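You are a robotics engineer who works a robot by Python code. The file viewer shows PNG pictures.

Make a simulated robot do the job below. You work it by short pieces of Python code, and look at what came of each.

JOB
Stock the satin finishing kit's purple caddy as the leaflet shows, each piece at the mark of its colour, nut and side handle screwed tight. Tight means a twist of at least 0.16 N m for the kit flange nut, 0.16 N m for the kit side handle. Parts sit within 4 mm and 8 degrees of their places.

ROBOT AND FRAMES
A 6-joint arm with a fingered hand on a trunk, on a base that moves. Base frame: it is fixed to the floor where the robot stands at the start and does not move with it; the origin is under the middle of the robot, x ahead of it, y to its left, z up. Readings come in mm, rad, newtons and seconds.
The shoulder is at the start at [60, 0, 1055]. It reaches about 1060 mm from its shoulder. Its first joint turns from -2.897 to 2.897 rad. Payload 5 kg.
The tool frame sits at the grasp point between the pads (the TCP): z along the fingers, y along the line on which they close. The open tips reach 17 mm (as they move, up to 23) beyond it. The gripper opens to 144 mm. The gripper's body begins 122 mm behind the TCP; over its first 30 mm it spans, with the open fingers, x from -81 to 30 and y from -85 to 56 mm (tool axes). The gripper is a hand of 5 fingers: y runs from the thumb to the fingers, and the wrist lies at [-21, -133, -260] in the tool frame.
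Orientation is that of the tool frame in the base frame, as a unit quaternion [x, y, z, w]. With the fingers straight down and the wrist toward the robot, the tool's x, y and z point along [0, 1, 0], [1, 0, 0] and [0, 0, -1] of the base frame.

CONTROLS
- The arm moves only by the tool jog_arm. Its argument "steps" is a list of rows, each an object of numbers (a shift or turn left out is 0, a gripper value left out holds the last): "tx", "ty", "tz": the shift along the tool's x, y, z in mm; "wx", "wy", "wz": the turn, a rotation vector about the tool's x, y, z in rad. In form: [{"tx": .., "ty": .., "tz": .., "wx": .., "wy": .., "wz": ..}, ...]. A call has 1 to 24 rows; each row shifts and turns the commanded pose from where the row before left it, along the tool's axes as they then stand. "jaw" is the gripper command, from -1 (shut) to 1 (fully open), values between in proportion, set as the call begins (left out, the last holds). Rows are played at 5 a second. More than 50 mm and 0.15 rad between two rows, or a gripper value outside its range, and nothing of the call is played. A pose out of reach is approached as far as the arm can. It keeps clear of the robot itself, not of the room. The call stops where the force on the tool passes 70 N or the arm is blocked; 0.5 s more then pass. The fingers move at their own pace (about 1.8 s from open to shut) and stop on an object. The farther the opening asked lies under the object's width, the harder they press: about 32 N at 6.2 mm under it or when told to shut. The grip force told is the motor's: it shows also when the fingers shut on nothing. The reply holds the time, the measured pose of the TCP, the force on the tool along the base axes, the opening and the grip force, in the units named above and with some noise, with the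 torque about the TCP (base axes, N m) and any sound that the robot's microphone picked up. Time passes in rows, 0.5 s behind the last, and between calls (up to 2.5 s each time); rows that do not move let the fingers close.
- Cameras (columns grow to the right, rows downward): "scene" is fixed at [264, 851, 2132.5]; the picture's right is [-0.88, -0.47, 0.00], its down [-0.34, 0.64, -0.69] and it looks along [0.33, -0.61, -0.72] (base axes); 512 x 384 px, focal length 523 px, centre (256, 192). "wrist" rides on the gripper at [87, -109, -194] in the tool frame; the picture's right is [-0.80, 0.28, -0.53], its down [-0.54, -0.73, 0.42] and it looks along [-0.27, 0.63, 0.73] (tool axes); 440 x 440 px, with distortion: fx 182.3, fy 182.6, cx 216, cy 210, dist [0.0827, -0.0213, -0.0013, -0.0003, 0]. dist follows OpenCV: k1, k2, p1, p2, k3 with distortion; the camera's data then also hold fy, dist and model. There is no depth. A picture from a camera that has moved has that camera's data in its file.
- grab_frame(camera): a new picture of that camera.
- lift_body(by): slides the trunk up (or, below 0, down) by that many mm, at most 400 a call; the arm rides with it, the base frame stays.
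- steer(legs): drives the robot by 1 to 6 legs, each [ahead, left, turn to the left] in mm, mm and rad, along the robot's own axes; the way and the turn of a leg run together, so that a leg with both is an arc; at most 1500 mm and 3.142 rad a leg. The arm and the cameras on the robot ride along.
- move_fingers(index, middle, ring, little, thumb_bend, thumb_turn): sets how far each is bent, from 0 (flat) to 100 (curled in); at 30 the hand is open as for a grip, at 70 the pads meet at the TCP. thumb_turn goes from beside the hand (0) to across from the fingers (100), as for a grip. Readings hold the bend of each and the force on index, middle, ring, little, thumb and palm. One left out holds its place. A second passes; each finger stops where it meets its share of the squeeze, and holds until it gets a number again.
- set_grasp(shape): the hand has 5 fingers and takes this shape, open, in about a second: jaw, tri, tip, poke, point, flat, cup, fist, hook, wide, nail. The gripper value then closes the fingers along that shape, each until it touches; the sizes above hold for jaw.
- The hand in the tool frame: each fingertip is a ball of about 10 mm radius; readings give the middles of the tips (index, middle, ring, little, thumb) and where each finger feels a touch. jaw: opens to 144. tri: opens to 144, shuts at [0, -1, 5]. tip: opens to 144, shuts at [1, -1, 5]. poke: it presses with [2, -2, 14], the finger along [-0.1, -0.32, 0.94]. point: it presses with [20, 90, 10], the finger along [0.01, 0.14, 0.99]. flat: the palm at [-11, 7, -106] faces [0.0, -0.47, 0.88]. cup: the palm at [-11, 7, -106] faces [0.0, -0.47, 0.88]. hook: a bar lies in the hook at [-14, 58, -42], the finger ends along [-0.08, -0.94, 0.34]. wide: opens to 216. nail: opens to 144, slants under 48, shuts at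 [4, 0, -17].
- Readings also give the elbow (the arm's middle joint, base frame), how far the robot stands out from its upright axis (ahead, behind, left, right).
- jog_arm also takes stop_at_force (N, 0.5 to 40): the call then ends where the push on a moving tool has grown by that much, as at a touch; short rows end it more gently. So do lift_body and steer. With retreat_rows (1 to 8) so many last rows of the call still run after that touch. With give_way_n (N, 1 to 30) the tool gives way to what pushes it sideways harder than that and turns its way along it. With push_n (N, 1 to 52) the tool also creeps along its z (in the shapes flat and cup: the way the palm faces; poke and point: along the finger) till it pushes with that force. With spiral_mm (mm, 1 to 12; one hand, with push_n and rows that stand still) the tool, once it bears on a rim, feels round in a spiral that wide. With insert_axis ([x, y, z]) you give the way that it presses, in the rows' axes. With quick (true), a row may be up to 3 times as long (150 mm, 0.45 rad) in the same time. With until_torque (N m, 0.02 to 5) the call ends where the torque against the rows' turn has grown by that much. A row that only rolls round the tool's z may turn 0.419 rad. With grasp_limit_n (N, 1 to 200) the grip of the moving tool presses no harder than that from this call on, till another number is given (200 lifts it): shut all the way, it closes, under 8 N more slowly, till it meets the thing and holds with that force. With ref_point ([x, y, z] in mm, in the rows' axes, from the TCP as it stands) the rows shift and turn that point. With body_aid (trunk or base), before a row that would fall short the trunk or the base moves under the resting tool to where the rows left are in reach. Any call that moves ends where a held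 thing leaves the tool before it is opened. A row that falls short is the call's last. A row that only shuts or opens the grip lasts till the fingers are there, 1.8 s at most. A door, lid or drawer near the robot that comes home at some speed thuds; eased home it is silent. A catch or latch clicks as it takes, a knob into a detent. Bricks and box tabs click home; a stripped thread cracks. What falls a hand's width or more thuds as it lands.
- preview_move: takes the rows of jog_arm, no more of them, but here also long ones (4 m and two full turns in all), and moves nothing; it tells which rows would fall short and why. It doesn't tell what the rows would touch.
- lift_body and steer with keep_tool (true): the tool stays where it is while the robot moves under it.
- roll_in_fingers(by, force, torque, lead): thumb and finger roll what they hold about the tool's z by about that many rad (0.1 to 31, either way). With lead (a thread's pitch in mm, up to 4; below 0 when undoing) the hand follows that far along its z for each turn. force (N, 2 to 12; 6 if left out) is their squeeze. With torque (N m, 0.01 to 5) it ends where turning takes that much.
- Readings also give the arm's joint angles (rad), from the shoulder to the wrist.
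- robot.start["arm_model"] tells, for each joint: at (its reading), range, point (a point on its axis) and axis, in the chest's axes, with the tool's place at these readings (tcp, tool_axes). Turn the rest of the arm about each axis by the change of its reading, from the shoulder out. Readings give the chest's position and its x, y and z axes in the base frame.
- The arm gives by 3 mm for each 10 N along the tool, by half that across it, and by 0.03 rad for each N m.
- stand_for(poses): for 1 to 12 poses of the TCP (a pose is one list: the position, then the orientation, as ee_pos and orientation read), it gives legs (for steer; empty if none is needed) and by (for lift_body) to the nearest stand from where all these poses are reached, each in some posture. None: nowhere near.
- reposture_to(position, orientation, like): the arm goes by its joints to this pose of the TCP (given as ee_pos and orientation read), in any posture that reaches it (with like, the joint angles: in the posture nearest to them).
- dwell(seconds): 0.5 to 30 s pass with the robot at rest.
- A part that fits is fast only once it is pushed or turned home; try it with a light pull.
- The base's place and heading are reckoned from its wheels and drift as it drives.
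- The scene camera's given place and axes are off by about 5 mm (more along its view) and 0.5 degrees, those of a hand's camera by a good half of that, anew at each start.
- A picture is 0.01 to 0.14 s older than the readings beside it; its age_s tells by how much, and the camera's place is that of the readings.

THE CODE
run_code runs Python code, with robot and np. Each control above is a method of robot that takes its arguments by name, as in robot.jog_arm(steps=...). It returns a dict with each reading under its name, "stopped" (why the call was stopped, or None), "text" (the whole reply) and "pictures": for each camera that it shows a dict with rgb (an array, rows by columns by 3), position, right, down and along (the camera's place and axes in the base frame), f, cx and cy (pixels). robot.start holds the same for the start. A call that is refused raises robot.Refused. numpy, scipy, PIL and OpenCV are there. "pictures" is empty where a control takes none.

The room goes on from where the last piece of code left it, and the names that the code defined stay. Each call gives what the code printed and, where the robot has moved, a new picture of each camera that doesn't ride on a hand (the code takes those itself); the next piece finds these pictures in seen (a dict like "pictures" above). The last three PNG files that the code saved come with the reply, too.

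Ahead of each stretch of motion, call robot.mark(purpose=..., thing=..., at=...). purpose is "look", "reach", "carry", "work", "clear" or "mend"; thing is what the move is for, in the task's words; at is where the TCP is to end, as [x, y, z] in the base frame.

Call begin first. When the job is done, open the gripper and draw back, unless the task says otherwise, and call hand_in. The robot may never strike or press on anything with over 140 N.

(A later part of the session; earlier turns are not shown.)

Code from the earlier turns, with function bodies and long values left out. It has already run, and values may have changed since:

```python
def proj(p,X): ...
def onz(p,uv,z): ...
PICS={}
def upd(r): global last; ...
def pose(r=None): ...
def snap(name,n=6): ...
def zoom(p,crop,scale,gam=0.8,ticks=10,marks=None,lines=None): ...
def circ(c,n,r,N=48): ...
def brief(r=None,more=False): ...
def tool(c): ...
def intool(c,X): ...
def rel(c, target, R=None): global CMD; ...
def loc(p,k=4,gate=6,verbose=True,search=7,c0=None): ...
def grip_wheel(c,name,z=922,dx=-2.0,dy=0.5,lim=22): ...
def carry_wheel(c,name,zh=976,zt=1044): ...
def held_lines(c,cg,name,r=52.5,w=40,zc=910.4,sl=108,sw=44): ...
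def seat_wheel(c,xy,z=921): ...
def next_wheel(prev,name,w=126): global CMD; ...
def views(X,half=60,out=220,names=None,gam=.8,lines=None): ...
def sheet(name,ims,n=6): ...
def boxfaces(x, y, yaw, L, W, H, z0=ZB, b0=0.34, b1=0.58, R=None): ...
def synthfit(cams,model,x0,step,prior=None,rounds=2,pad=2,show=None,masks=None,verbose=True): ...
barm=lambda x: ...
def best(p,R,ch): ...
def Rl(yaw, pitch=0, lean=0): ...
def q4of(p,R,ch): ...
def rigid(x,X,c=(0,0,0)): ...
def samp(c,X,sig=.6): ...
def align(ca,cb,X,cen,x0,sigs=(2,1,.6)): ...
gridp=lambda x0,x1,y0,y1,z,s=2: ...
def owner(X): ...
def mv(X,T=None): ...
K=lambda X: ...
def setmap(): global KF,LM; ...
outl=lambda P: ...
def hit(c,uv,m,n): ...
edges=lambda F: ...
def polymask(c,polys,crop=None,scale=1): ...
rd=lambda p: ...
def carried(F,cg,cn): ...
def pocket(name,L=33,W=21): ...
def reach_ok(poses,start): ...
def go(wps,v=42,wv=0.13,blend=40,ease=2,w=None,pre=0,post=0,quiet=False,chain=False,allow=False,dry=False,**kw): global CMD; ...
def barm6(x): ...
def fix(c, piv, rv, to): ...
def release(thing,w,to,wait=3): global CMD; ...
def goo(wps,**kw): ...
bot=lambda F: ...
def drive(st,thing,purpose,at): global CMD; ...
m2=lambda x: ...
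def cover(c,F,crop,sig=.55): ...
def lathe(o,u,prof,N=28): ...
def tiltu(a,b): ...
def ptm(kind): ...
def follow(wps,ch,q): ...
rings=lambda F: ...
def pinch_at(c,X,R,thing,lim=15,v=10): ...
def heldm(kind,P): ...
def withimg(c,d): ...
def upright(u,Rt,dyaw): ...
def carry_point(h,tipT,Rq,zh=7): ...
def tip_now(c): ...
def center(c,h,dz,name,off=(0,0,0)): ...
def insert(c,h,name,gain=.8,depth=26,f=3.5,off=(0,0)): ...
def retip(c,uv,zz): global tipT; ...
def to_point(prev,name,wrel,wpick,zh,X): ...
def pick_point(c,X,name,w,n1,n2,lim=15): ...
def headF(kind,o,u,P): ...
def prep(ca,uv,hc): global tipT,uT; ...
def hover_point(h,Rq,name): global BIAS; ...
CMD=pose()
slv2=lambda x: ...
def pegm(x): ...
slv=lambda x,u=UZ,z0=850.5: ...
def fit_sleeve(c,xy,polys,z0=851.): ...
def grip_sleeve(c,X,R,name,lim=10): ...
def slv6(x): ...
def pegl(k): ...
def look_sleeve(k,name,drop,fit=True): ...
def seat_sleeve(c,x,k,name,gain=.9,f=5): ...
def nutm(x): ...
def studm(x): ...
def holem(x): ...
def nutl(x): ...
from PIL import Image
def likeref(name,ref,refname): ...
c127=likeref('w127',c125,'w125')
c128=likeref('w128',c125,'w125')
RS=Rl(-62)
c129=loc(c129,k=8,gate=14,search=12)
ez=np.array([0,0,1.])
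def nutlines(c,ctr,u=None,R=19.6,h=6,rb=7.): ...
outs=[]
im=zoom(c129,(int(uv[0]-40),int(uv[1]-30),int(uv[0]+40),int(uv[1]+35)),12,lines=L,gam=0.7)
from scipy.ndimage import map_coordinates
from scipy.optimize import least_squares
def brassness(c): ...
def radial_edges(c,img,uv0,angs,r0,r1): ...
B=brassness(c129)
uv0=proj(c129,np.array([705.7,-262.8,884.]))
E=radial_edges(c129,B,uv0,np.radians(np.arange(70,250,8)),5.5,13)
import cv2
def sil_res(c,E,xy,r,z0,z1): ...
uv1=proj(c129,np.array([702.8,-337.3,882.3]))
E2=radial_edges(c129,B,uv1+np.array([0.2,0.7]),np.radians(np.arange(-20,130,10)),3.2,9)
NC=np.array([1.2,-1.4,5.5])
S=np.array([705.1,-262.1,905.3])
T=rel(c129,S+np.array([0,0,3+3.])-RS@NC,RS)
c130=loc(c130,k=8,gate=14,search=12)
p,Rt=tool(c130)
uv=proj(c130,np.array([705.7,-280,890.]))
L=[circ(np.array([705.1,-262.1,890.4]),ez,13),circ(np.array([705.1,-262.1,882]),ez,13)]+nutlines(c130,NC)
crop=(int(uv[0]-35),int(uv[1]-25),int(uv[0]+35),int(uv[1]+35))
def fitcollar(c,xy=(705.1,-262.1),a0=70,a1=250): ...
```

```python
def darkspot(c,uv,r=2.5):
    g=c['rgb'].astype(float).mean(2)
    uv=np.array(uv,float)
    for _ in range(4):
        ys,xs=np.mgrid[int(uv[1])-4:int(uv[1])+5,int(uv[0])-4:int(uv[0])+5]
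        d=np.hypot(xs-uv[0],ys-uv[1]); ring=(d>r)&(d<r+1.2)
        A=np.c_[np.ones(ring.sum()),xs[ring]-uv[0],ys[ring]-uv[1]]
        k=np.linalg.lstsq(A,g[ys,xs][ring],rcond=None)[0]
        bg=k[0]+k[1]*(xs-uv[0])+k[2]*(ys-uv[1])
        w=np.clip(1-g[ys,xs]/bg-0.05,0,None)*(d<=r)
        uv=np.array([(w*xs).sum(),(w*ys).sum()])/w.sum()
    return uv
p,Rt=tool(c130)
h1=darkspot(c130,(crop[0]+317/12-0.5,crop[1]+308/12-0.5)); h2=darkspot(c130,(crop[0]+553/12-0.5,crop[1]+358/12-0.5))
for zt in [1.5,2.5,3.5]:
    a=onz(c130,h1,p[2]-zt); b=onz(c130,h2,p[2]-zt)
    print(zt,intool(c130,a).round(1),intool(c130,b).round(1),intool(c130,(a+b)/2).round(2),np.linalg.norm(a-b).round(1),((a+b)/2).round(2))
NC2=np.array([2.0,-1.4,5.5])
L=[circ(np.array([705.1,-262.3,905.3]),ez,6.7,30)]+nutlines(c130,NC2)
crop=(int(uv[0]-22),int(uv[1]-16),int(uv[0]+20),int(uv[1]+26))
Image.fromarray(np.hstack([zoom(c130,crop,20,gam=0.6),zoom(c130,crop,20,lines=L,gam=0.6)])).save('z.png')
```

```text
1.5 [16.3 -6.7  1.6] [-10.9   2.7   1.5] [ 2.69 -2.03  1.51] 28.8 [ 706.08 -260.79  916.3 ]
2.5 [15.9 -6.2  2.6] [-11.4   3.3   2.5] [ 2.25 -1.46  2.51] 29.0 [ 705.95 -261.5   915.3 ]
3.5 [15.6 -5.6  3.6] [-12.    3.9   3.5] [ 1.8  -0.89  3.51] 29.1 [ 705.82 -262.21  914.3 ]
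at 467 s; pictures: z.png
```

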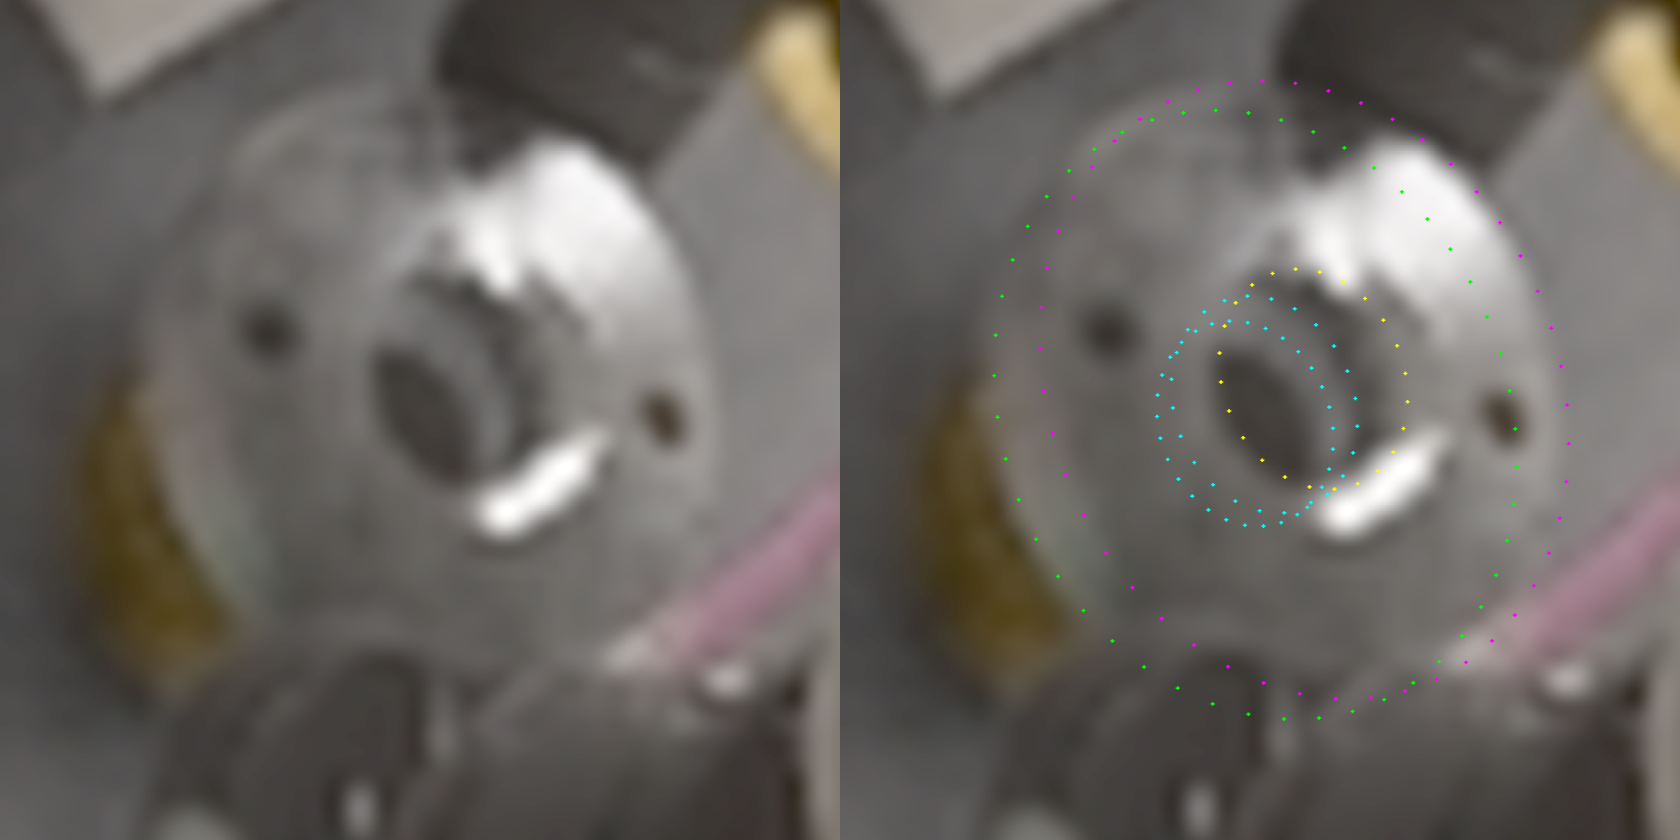

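```python
P0=CMD
robot.mark(purpose="work",thing="kit flange nut",at=(P0[0]+np.array([-0.6,-0.5,-8.])).round(1).tolist())
r=go([(P0[0]+np.array([-0.6,-0.5,-2.]),P0[1]),(P0[0]+np.array([-0.6,-0.5,-20.]),P0[1])],v=2,ease=0,chain=True,blend=1,stop_at_force=3,allow=True)
brief(more=True)
print(r['text'][:400])
def look(name,crop=None,ref=None):
    c=snap(name); c=loc(c,k=8,gate=14,search=12)
    return c
c131=look('w131')
p,Rt=tool(c131); print('nut',p+Rt@NC2, Rt[:,2])
L=[circ(np.array([705.1,-262.3,905.3]),ez,6.7,30)]+nutlines(c131,NC2)
Image.fromarray(np.hstack([zoom(c131,crop,20,gam=0.6),zoom(c131,crop,20,lines=L,gam=0.6)])).save('z.png')
```

```text
t 468.1 p [ 708.9 -279.   912.9] yaw -62.5 z [0.2 0.3] F [-2.3, 1.7, -1.6] M [0.01, 0.03, -0.01] w 33.6 gf 12.2 ff [9.4, 0.0, 0.1, 0.1, 11.9, 0.0] STOP: stopped in row 5: the force on the tool changed by as much as was asked; the commanded pos
    {'touch': [[0.0, 17.2, 5.8], None, None, None, [1.0, -20.9, 4.1]]}
t 468.1 p [ 708.9 -279.   912.9] yaw -62.5 z [0.2 0.3] F [-2.3, 1.7, -1.6] M [0.01, 0.03, -0.01] w 33.6 gf 12.2 ff [9.4, 0.0, 0.1, 0.1, 11.9, 0.0] STOP: stopped in row 5: the force on the tool changed by as much as was asked; the commanded pos
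    {'touch': [[0.0, 17.2, 5.8], None, None, None, [1.0, -20.9, 4.1]]}
   tips [[0.9, 24.6, 5.7], [-11.9, -2.8, -83.3], [-36.2, -6.8, -93.1], [-51.8, -7.4, -100.2], [0.6, -29.5, 3.7]] bend [61.0, 100.0, 100.0, 100.0, 60.0, 100.0] q [-0.707, -0.052, 0.0, 2.058, -1.121, 1.602, 1.527] base [251.9, -435.2, -0.013] chest [253.4, -432.5, 954.0]
t: 468.1
ee_pos: [708.9, -279.0, 912.9]
orientation: [0.971, 0.238, 0.002, -0.002]
force: [-2.3, 1.7, -1.6]
moment: [0.01, 0.03, -0.01]
grip_width: 33.6
finger_force: 12.2
shape: tip
bend: [61.0, 100.0, 100.0, 100.0, 60.0, 100.0]
finger forces: [9.4, 0.0, 0.1, 0.1, 11.9, 0.0]
fingertips: [[0.9, 24.6, 5.7], [-11.9, -2.8, -83.3], [-36.2, -6.8, -93.1], [-51.8, -7.4, -100.2], [0.6, -29.5, 3.7]]
touch:
loc sift 46 lm 11 caddy 0 med 0.26 shift [-5.88 13.75 -0.99] rot [ 6.35 -2.47 -5.74] TOOL [ 703.77 -264.02  912.67]
nut [ 704.89 -261.81  907.18] [ 0.    0.01 -1.  ]
at 468 s; pictures: scene, z.png
```

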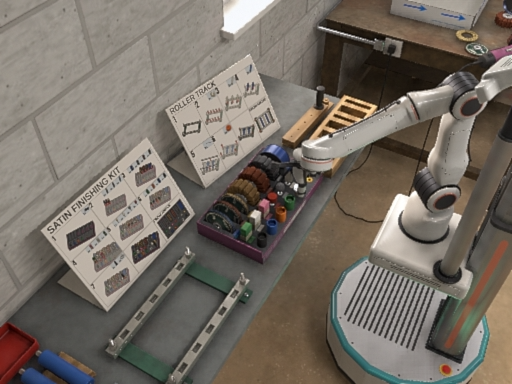

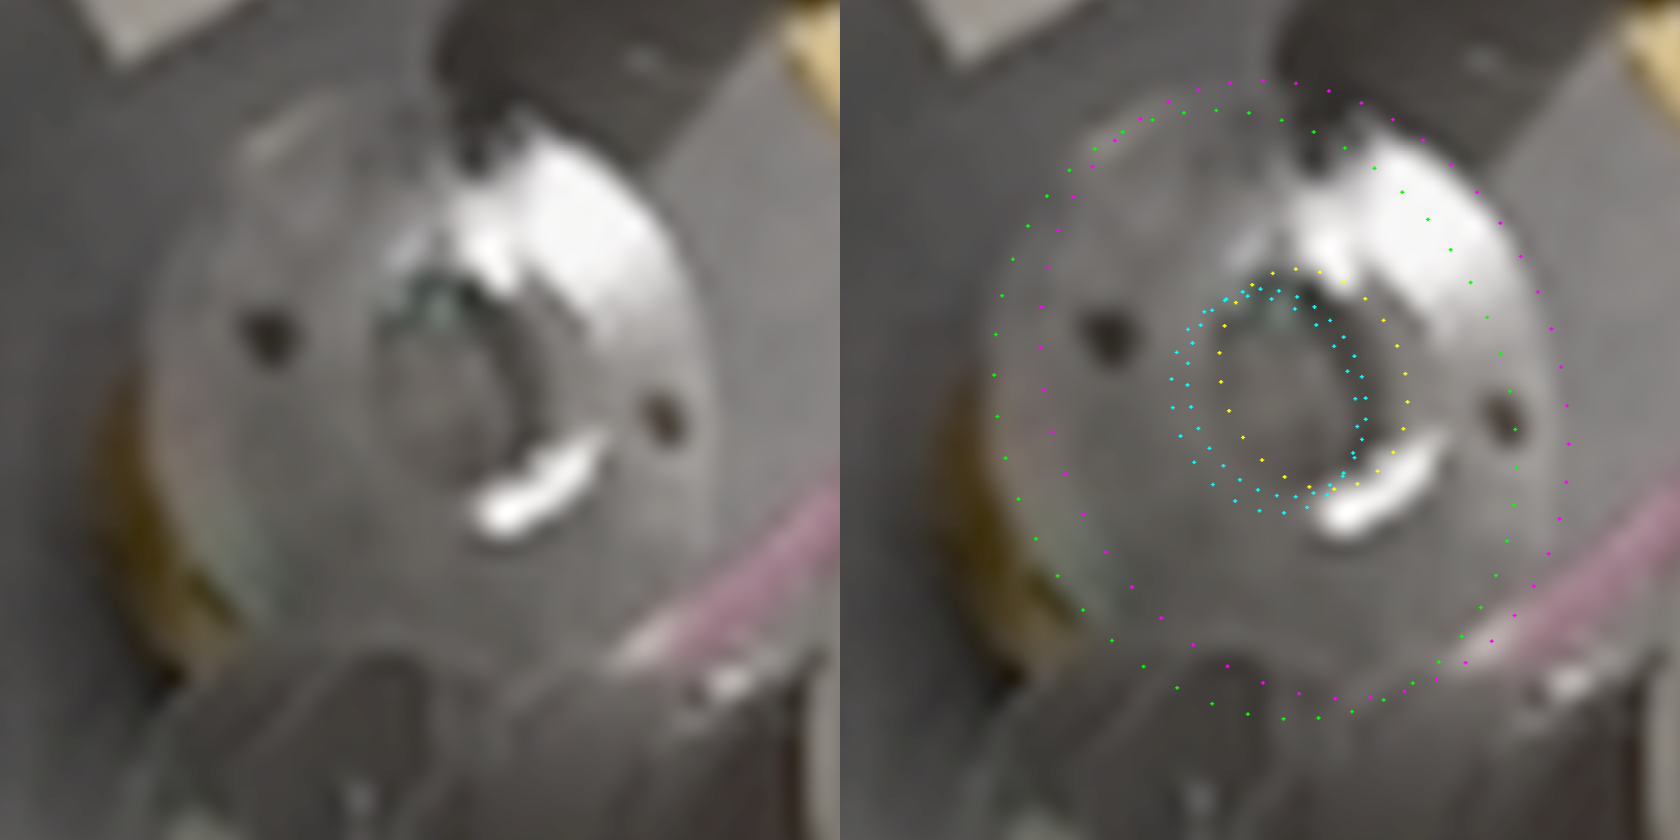

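```python
p,Rt=pose()
d=Rt.T@np.array([-0.4,0.3,0])
r=robot.jog_arm(steps=[{'tx':float(d[0]),'ty':float(d[1])},{},{},{},{}],push_n=3); upd(r); CMD=None
brief(more=True)
print(r['text'][-700:])
c132=look('w132')
p,Rt=tool(c132); print('nut',p+Rt@NC2, Rt[:,2])
L=[circ(np.array([705.1,-262.3,905.3]),ez,6.7,30)]+nutlines(c132,NC2)
Image.fromarray(np.hstack([zoom(c132,crop,20,gam=0.6),zoom(c132,crop,20,lines=L,gam=0.6)])).save('z.png')
```

```text
t 469.6 p [ 707.2 -279.3  908.5] yaw -62.6 z [0.3 0.4] F [-0.6, 1.5, -0.7] M [0.02, -0.04, -0.01] w 33.6 gf 12.0 ff [10.0, 0.0, 0.0, 0.0, 12.0, 0.0] STOP: 
    {'mean force': [-0.8, 1.69, 0.29], 'touch': [[-0.4, 18.3, 5.1], None, None, None, [1.1, -20.8, 3.9]]}
   tips [[0.9, 24.6, 5.7], [-11.9, -2.8, -83.3], [-36.2, -6.8, -93.1], [-51.8, -7.4, -100.2], [0.6, -29.5, 3.7]] bend [61.0, 100.0, 100.0, 100.0, 60.0, 100.0] q [-0.707, -0.051, 0.0, 2.065, -1.119, 1.592, 1.539] base [252.0, -435.3, -0.013] chest [253.4, -432.6, 954.1]
rce: 12.0
shape: tip
bend: [61.0, 100.0, 100.0, 100.0, 60.0, 100.0]
finger forces: [10.0, 0.0, 0.0, 0.0, 12.0, 0.0]
fingertips: [[0.9, 24.6, 5.7], [-11.9, -2.8, -83.3], [-36.2, -6.8, -93.1], [-51.8, -7.4, -100.2], [0.6, -29.5, 3.7]]
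touch: [[-0.4, 18.3, 5.1], -, -, -, [1.1, -20.8, 3.9]]
joint angles: [-0.707, -0.051, 0.0, 2.065, -1.119, 1.592, 1.539]
elbow: [328.3, -417.8, 1310.6]
joints allow a turn about the tool's z of: [2.443, -1.222]
trunk travel left (down, up): [-365.0, 225.0]
robot x, y, heading: [252.0, -435.3, -0.013]
stands out: [508.0, 319.0, 334.0, 319.0]
chest position: [253.4, -432.6, 954.1]
chest axes: [[0.9999, -0.013, -0.0003], [0.013, 0.9999, -0.001], [0.0003, 0.001, 1.0]]
loc sift 46 lm 11 caddy 0 med 0.3 shift [-5.53 12.85  0.3 ] rot [ 5.23 -4.18 -5.32] TOOL [ 703.86 -264.36  908.59]
nut [ 704.99 -262.15  903.11] [ 0.    0.01 -1.  ]
at 470 s; pictures: scene, z.png
```

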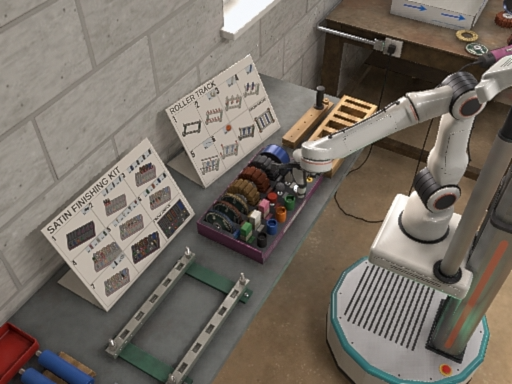

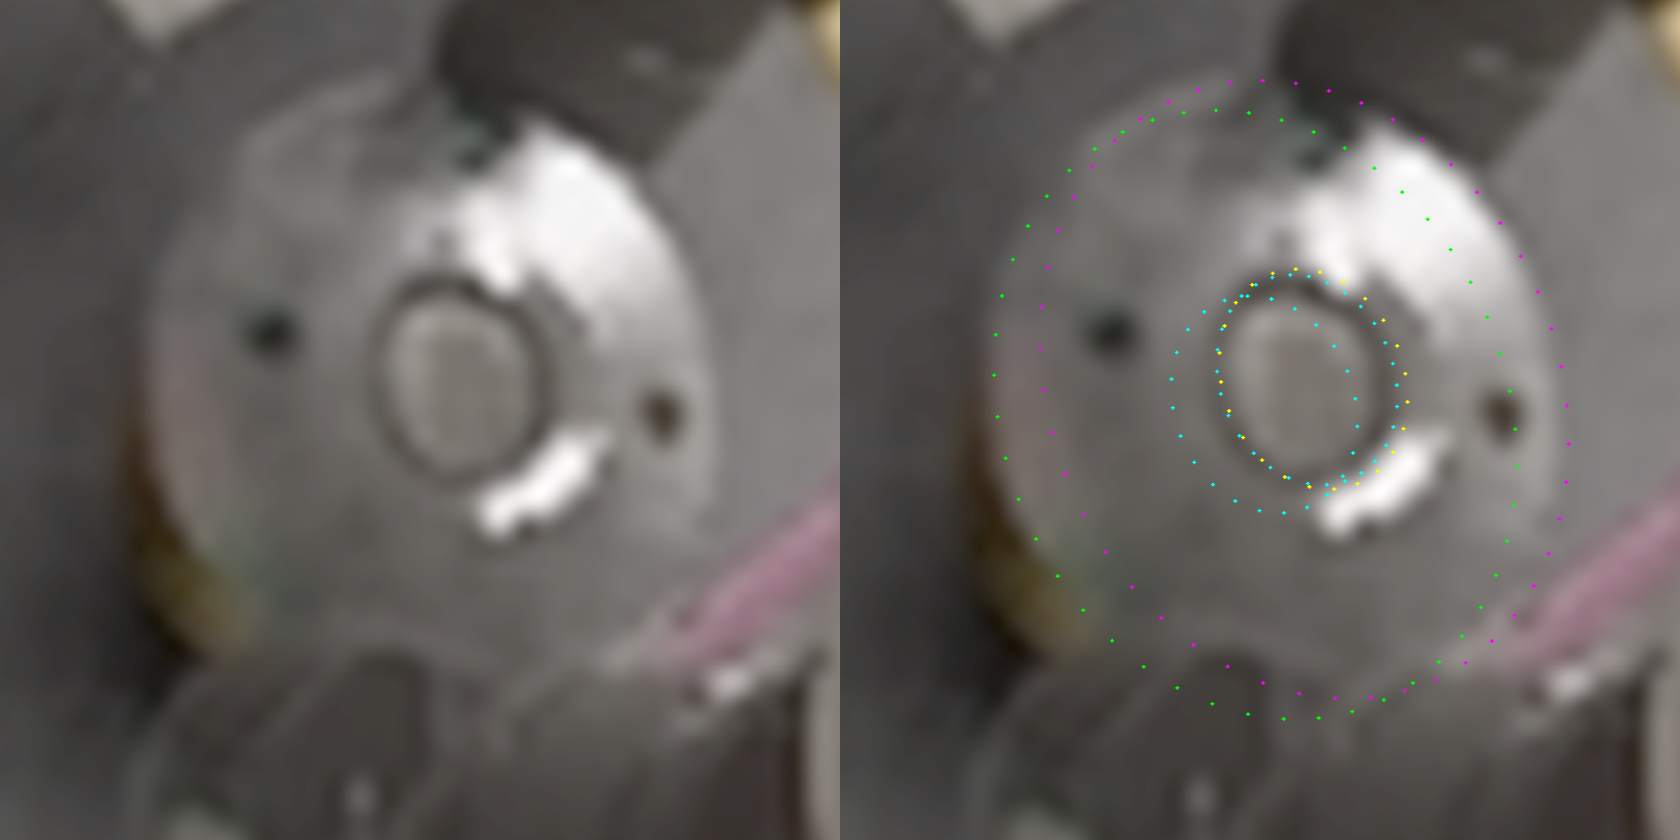

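```python
p,Rt=pose()
d=Rt.T@np.array([-0.15,0.3,0])
r=robot.jog_arm(steps=[{'tx':float(d[0]),'ty':float(d[1])}]+[{}]*7,push_n=3); upd(r); CMD=None
brief(more=True)
c133=look('w133')
p,Rt=tool(c133); print('nut',p+Rt@NC2, Rt[:,2])
L=[circ(np.array([705.1,-262.3,905.3]),ez,6.7,30)]+nutlines(c133,NC2)
Image.fromarray(np.hstack([zoom(c133,crop,20,gam=0.6),zoom(c133,crop,20,lines=L,gam=0.6)])).save('z.png')
```

```text
t 471.4 p [ 708.8 -278.5  905.8] yaw -62.5 z [0.3 0.3] F [-0.4, 1.8, 1.8] M [0.02, 0.03, -0.01] w 33.6 gf 12.0 ff [10.3, 0.0, 0.0, 0.0, 12.4, 0.0] STOP: 
    {'mean force': [-0.6, 2.02, 1.52], 'touch': [[0.6, 17.9, 5.2], None, None, None, [1.2, -21.6, 3.7]]}
   tips [[0.9, 24.6, 5.7], [-11.9, -2.8, -83.3], [-36.2, -6.8, -93.1], [-51.8, -7.4, -100.2], [0.6, -29.5, 3.7]] bend [61.0, 100.0, 100.0, 100.0, 60.0, 100.0] q [-0.709, -0.047, 0.0, 2.068, -1.117, 1.587, 1.548] base [252.0, -435.3, -0.013] chest [253.4, -432.6, 954.1]
loc sift 52 lm 11 caddy 0 med 0.27 shift [-4.84 12.31 -0.88] rot [ 3.04 -4.23 -6.54] TOOL [ 703.61 -263.74  906.05]
nut [ 704.74 -261.53  900.57] [ 0.    0.01 -1.  ]
at 471 s; pictures: scene, z.png
```

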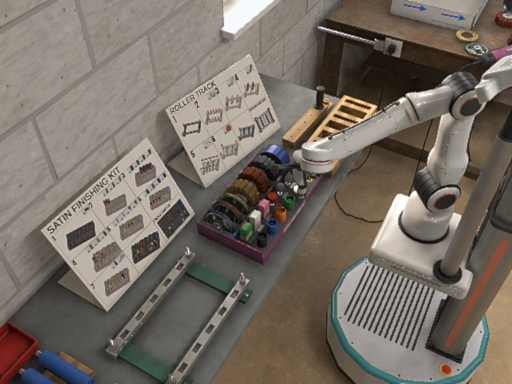

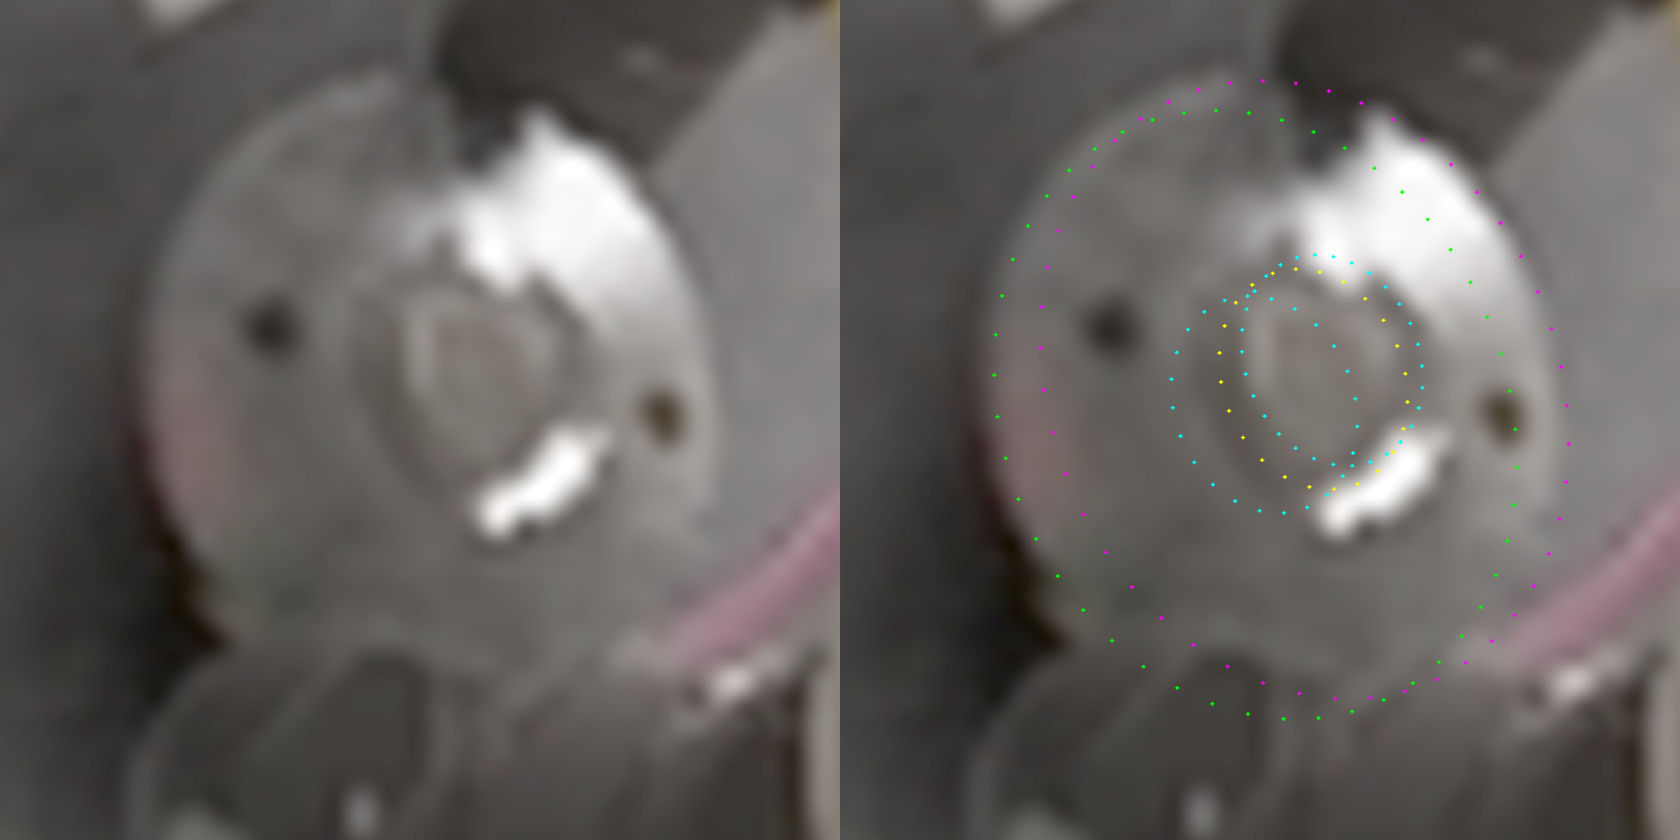

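```python
robot.mark(purpose="work",thing="kit flange nut",at=[708.5,-279,899])
r=robot.roll_in_fingers(by=9.4,force=8,torque=0.22,lead=2.0); upd(r); CMD=None
print(r['text'])
c134=look('w134')
p,Rt=tool(c134); print('nut',p+Rt@NC2, Rt[:,2])
L=[circ(np.array([705.1,-262.3,905.3]),ez,6.7,30)]+nutlines(c134,NC2)
Image.fromarray(np.hstack([zoom(c134,crop,20,gam=0.6),zoom(c134,crop,20,lines=L,gam=0.6)])).save('z.png')
```

```text
t: 499.6
ee_pos: [708.2, -278.3, 902.7]
orientation: [0.971, 0.238, 0.002, -0.001]
force: [-0.2, -0.2, 0.7]
moment: [-0.01, -0.02, 0.0]
grip_width: 39.2
finger_force: 0.1
shape: tip
bend: [59.0, 96.0, 98.0, 99.0, 61.0, 100.0]
finger forces: [0.1, 0.1, 0.1, 0.0, 0.0, 0.0]
fingertips: [[8.9, 29.2, 5.9], [-13.2, -5.2, -73.3], [-35.0, -9.3, -83.8], [-52.7, -9.0, -93.6], [-9.9, -30.8, 4.7]]
joint angles: [-0.709, -0.04, 0.0, 2.073, -1.117, 1.58, 1.555]
elbow: [332.5, -417.2, 1310.0]
trunk travel left (down, up): [-365.0, 225.0]
robot x, y, heading: [252.0, -435.2, -0.013]
stands out: [508.0, 319.0, 335.0, 319.0]
chest position: [253.5, -432.7, 954.1]
chest axes: [[0.9999, -0.013, -0.0004], [0.013, 0.9999, -0.0009], [0.0004, 0.0009, 1.0]]
fingers rolled: 9.372
strokes: 14
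loc sift 42 lm 12 caddy 1 med 0.2 shift [-4.17 11.44  0.69] rot [ 2.95 -3.55 -8.08] TOOL [ 703.88 -265.13  902.32]
nut [ 704.99 -262.93  896.83] [ 0.  0. -1.]
at 500 s; pictures: scene, z.png
```

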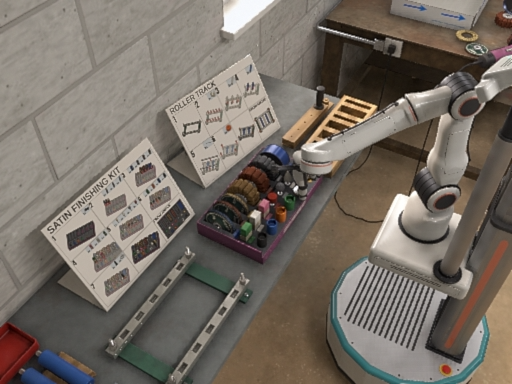

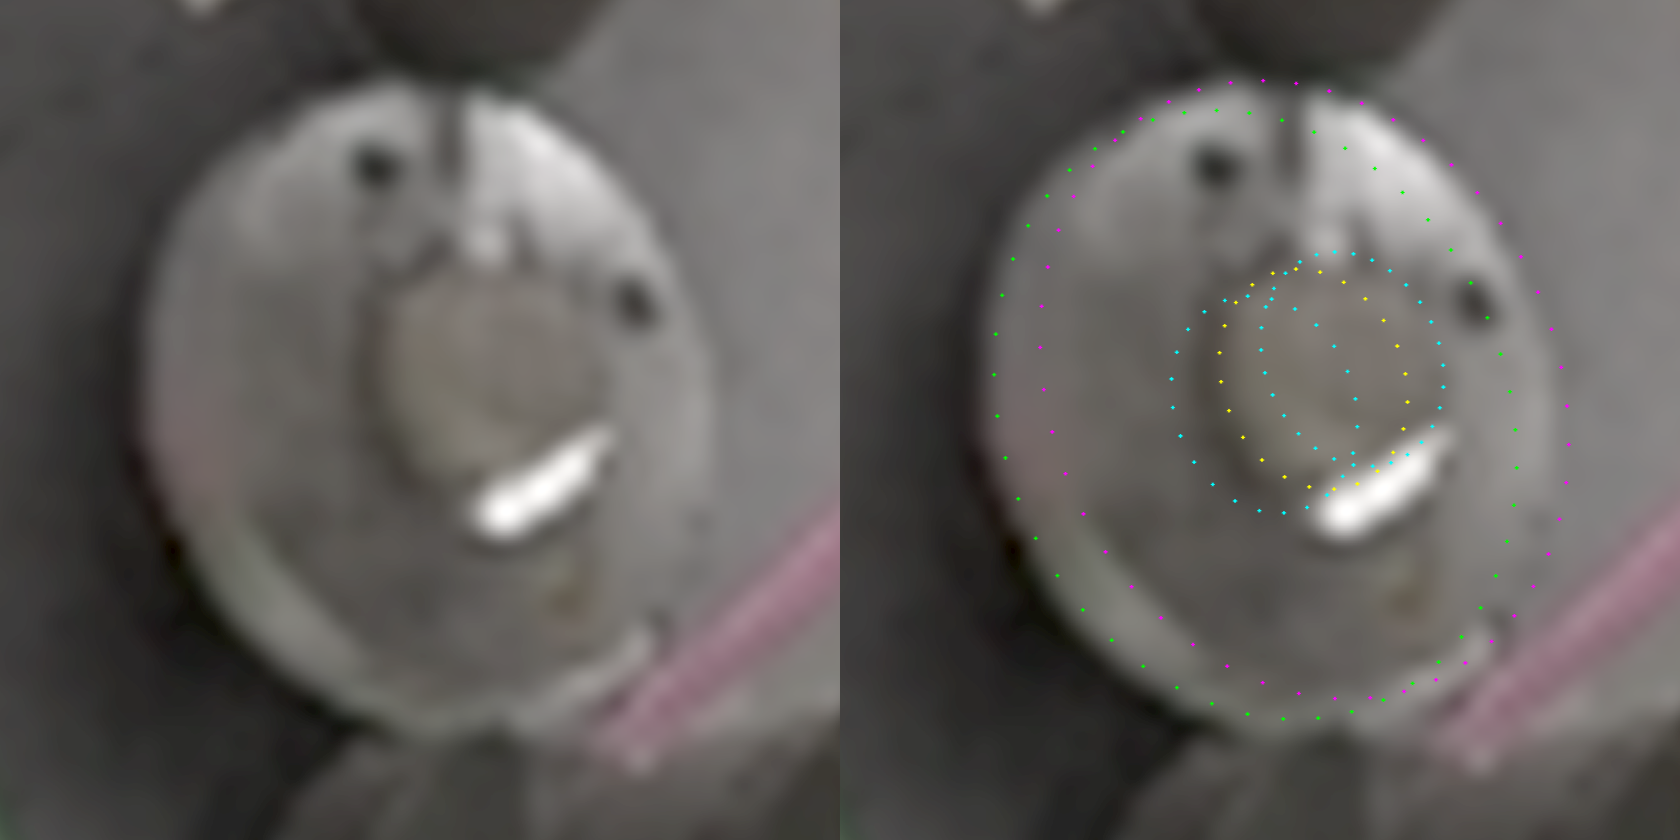

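```python
r=robot.roll_in_fingers(by=14,force=10,torque=0.22,lead=1.8); upd(r); CMD=None
print(r['text'])
c135=look('w135')
p,Rt=tool(c135); print('nut',p+Rt@NC2, Rt[:,2])
L=[circ(np.array([705.1,-262.3,905.3]),ez,6.7,30)]+nutlines(c135,NC2)
Image.fromarray(np.hstack([zoom(c135,crop,20,gam=0.6),zoom(c135,crop,20,lines=L,gam=0.6)])).save('z.png')
```

```text
t: 538.0
ee_pos: [708.2, -280.7, 902.6]
orientation: [0.999, -0.048, 0.008, 0.002]
force: [0.0, -2.3, 1.0]
mean force: [-0.38, -0.93, 0.11]
moment: [0.07, 0.01, 0.01]
grip_width: 46.4
finger_force: 0.1
shape: tip
bend: [57.0, 93.0, 95.0, 96.0, 57.0, 100.0]
finger forces: [0.0, 0.0, 0.1, 0.1, 2.5, 0.0]
fingertips: [[1.0, 32.6, 6.4], [-12.2, -5.0, -68.1], [-34.4, -9.5, -78.3], [-50.9, -10.4, -87.5], [0.8, -36.7, 3.8]]
touch: [-, -, -, -, [-1.8, -61.4, -21.9]]
joint angles: [-0.66, 0.15, 0.0, 1.855, -1.107, 1.95, 1.782]
elbow: [388.5, -380.0, 1301.2]
trunk travel left (down, up): [-365.0, 225.0]
robot x, y, heading: [252.0, -435.3, -0.013]
stands out: [566.0, 319.0, 352.0, 319.0]
chest position: [253.6, -432.8, 954.1]
chest axes: [[0.9999, -0.013, -0.0006], [0.013, 0.9999, -0.0009], [0.0006, 0.0009, 1.0]]
fingers rolled: 5.777
strokes: 11
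stopped: the twist at the wrist rose to the torque asked for
loc sift 5 lm 3 caddy 0 med 0.72 shift [ 26.54  -0.89 -24.69] rot [ 5.64 47.18 25.95] TOOL [ 727.   -282.28  883.48]
nut [ 729.13 -281.37  877.93] [-0.01 -0.04 -1.  ]
at 538 s; pictures: scene, z.png
```

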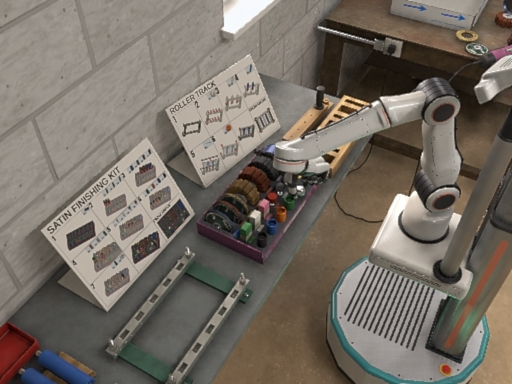

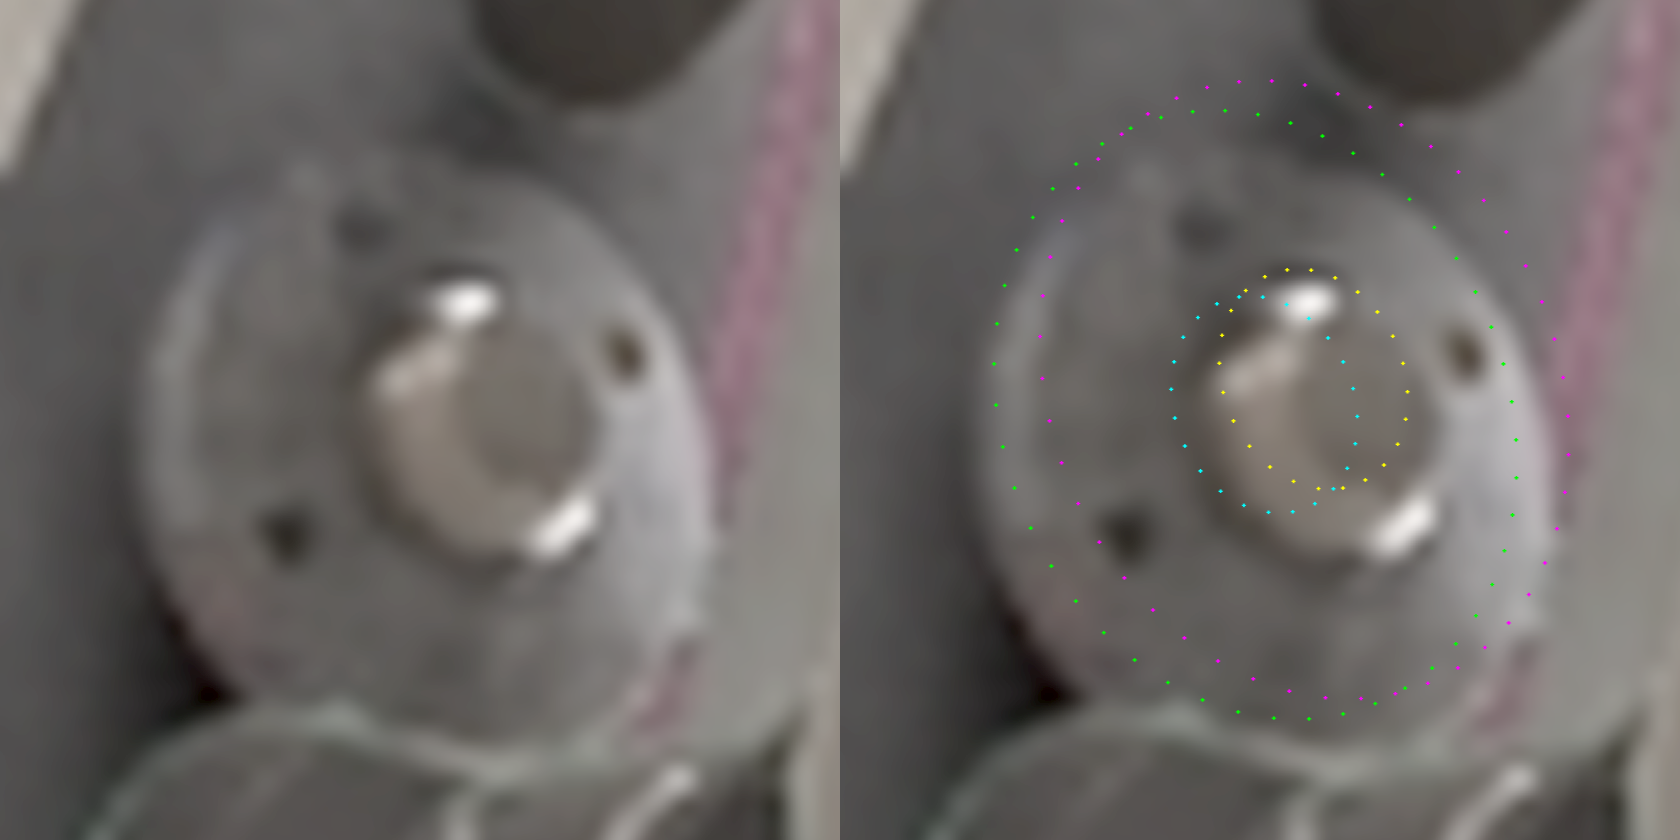

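```python
Image.fromarray(PICS['w135']['rgb']).resize((880,880),Image.LANCZOS).save('full.png')
Image.fromarray(PICS['w134']['rgb']).resize((880,880),Image.LANCZOS).save('full0.png')
c135=likeref('w135',c134,'w134')
p,Rt=tool(c135); print(p,Rt, p+Rt@np.array([-1.8,-61.4,-21.9]))
s=seen['scene']
Image.fromarray(zoom(s,(250,140,340,230),10)).save('s.png')
```

```text
[ 704.56 -267.16  903.25] [[ 1.   -0.09  0.01]
 [-0.09 -1.   -0.  ]
 [ 0.01  0.   -1.  ]] [ 707.76 -205.74  924.94]
at 538 s; pictures: full.png, full0.png, s.png
```

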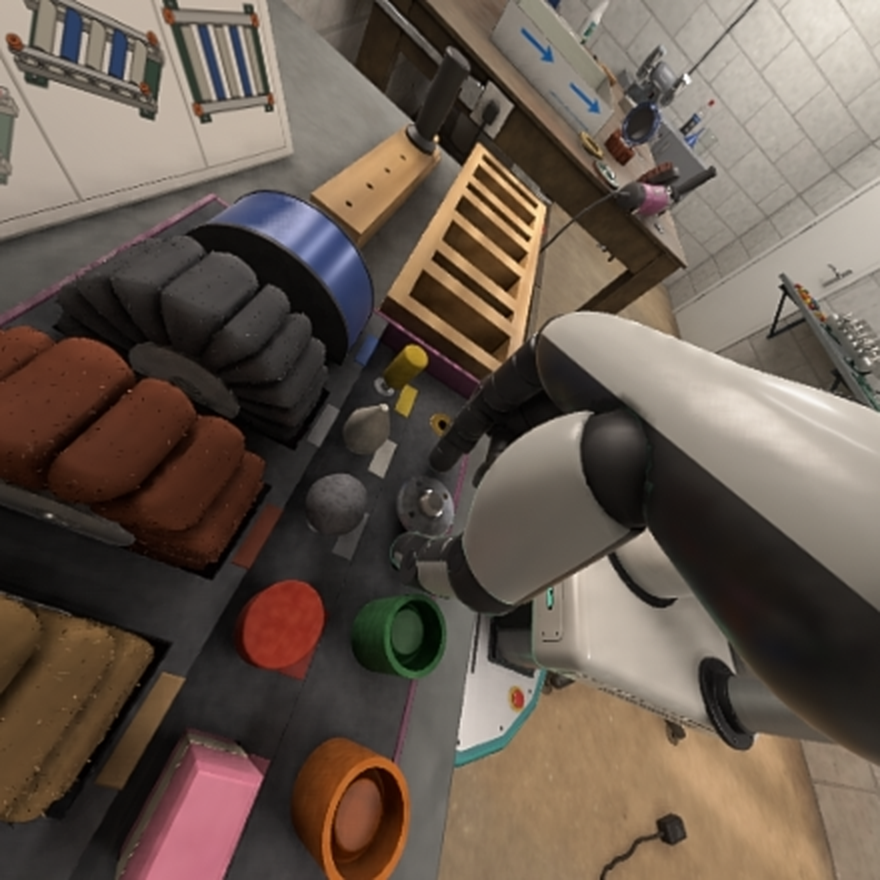

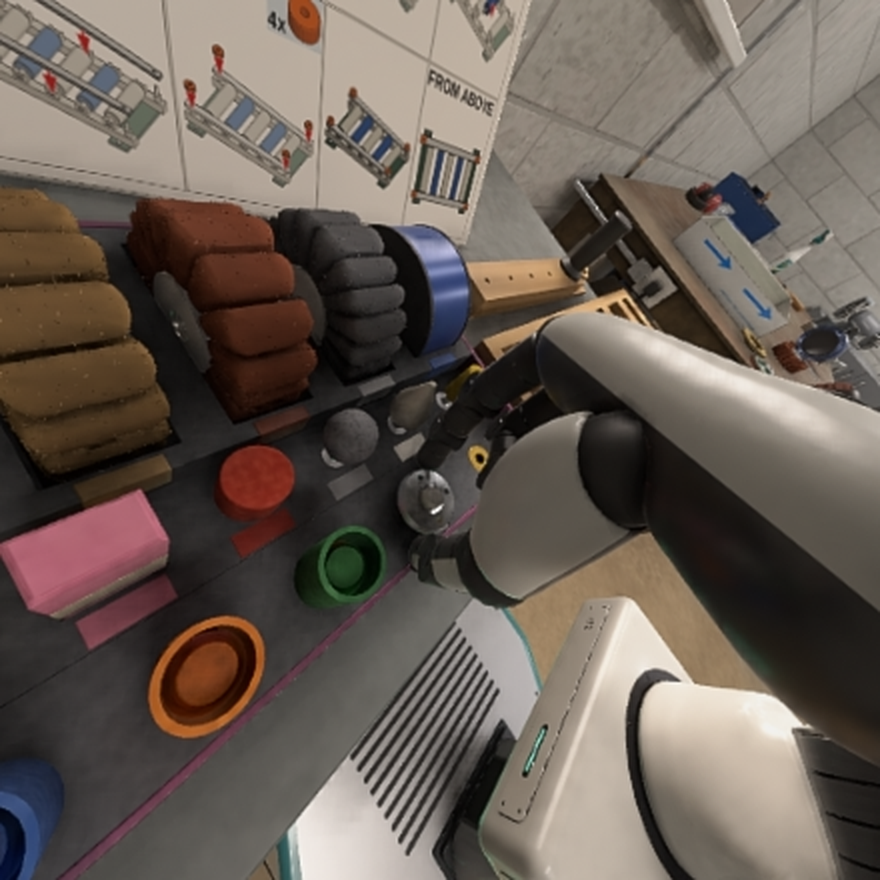

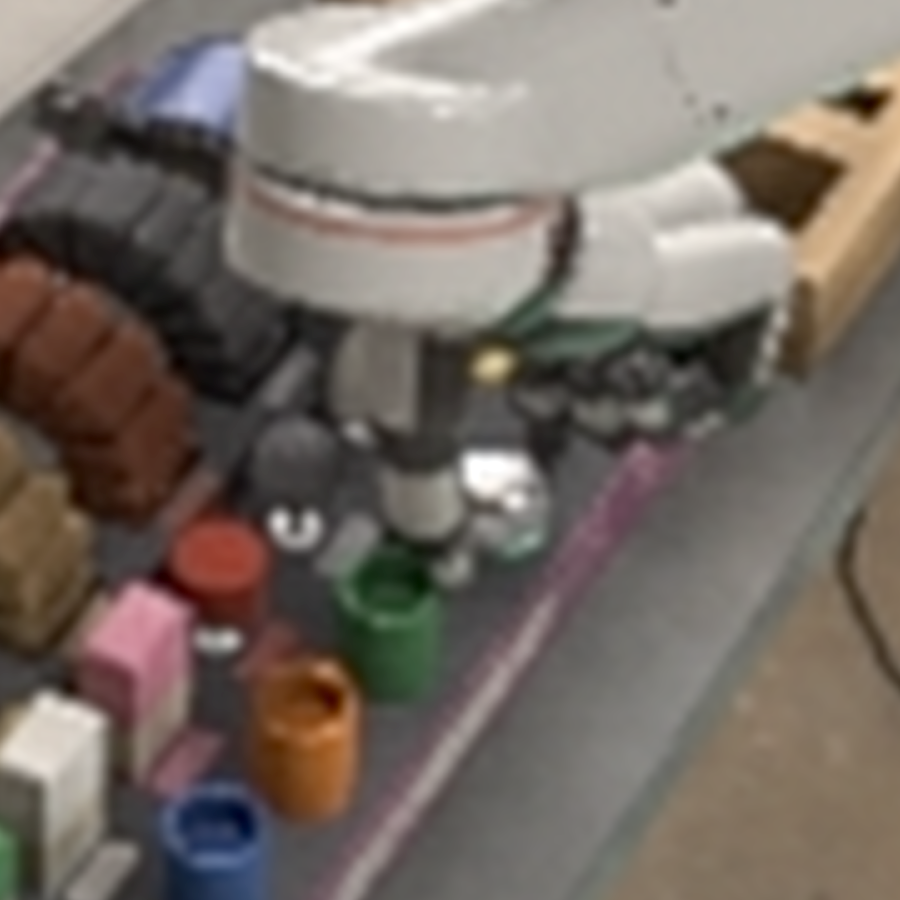

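```python
p,Rt=tool(c135)
h1=darkspot(c135,(crop[0]+288/20-0.5,crop[1]+538/20-0.5)); h2=darkspot(c135,(crop[0]+625/20-0.5,crop[1]+355/20-0.5))
for zt in [3,4,5,6]:
    a=onz(c135,h1,p[2]-zt); b=onz(c135,h2,p[2]-zt)
    print(zt,intool(c135,(a+b)/2).round(2),np.linalg.norm(a-b).round(1),((a+b)/2).round(2), np.degrees(np.arctan2(*(a-b)[1::-1])).round(1))
for cc,hh in [(c133,[(270,330),(662,415)]),(c134,[(568,597),(375,165)])]:
    pp,_=tool(cc)
    a,b=[onz(cc,darkspot(cc,(crop[0]+u/20-0.5,crop[1]+v/20-0.5)) if (u,v)!=(568,597) else (crop[0]+u/20-0.5,crop[1]+v/20-0.5),pp[2]-2.5) for u,v in hh]
    print(intool(cc,(a+b)/2).round(2),np.linalg.norm(a-b).round(1),((a+b)/2).round(2), np.degrees(np.arctan2(*(a-b)[1::-1])).round(1))
print(c133['ee'][0],c134['ee'][0],c135['ee'][0])
```

```text
3 [ 1.13 -5.47  3.  ] 28.6 [ 706.18 -261.82  900.25] 47.1
4 [ 0.68 -4.92  3.99] 28.7 [ 705.7  -262.33  899.25] 47.1
5 [ 0.23 -4.37  4.99] 28.9 [ 705.21 -262.84  898.25] 47.1
6 [-0.22 -3.82  5.99] 29.0 [ 704.73 -263.36  897.25] 47.1
[ 2.21 -1.24  2.52] 28.8 [ 704.99 -261.6   903.55] 46.7
[ 2.55 -1.74  2.51] 27.8 [ 705.31 -262.38  899.82] 167.5
[ 708.8 -278.5  905.8] [ 708.2 -278.3  902.7] [ 708.2 -280.7  902.6]
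at 538 s; pictures: none, as the robot has not moved
```

```python
p,Rt=pose()
Xn=p+Rt@np.array([0.4,-4.6,7.6])   # rim centre, reading frame
y0=np.degrees(np.arctan2(Rt[1,1],Rt[0,1])); print(y0,Xn)
wps=[]
for k,yw in enumerate([-86,-76,-66,-58]):
    Rk=Rl(yw); f=min(1,(k+1)/3)
    nt=(1-f)*np.array([0.4,-4.6,7.6])+f*np.array([0.7,-1.4,5.2])
    if k==0: nt=np.array([0.4,-4.8,7.6])
    if k==1: nt=np.array([0.5,-3.5,7.2])
    if k==2: nt=np.array([0.6,-2.0,6.0])
    wps.append((Xn-Rk@nt,Rk))
robot.mark(purpose="work",thing="kit flange nut",at=wps[-1][0].round(1).tolist())
CMD=None
r=go(wps,v=8,wv=0.08,blend=2,ease=1)
brief(more=True)
c136=look('w136')
p,Rt=tool(c136); print('nut',p+Rt@NC2, Rt[:,2])
L=[circ(np.array([705.1,-262.3,905.3]),ez,6.7,30)]+nutlines(c136,[0.7,-1.4,5.2])
Image.fromarray(np.hstack([zoom(c136,crop,20,gam=0.6),zoom(c136,crop,20,lines=L,gam=0.6)])).save('z.png')
Image.fromarray(c136['rgb']).resize((880,880),Image.LANCZOS).save('full.png')
```

```text
-95.50316446773292 [ 709.16 -276.2   894.99]
t 540.3 p [ 708.9 -277.6  900.7] yaw -58.1 z [-0.  -0.3] F [-1.2, -0.2, 4.2] M [-0.05, -0.01, -0.03] w 46.1 gf 0.1 ff [2.3, 0.0, 0.0, 0.1, 1.9, 0.0] STOP: 
    {'touch': [[4.3, 35.5, 17.6], None, None, None, [5.4, -38.5, 16.5]]}
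t 540.3 p [ 708.9 -277.6  900.7] yaw -58.1 z [-0.  -0.3] F [-1.2, -0.2, 4.2] M [-0.05, -0.01, -0.03] w 46.1 gf 0.1 ff [2.3, 0.0, 0.0, 0.1, 1.9, 0.0] STOP: 
    {'touch': [[4.3, 35.5, 17.6], None, None, None, [5.4, -38.5, 16.5]]}
   tips [[0.2, 32.7, 5.8], [-11.4, -4.7, -67.3], [-35.1, -10.2, -78.9], [-51.3, -12.6, -88.1], [0.8, -32.8, 3.5]] bend [57.0, 93.0, 95.0, 96.0, 57.0, 100.0] q [-0.714, -0.058, 0.0, 2.096, -1.121, 1.531, 1.52] base [252.0, -435.3, -0.013] chest [253.2, -433.0, 954.1]
loc sift 49 lm 14 caddy 0 med 0.21 shift [-4.8  12.67  0.13] rot [-0.55 -2.66 -2.7 ] TOOL [ 704.9  -263.06  901.14]
nut [ 705.84 -260.83  895.63] [-0. -0. -1.]
at 540 s; pictures: scene, z.png, full.png
```

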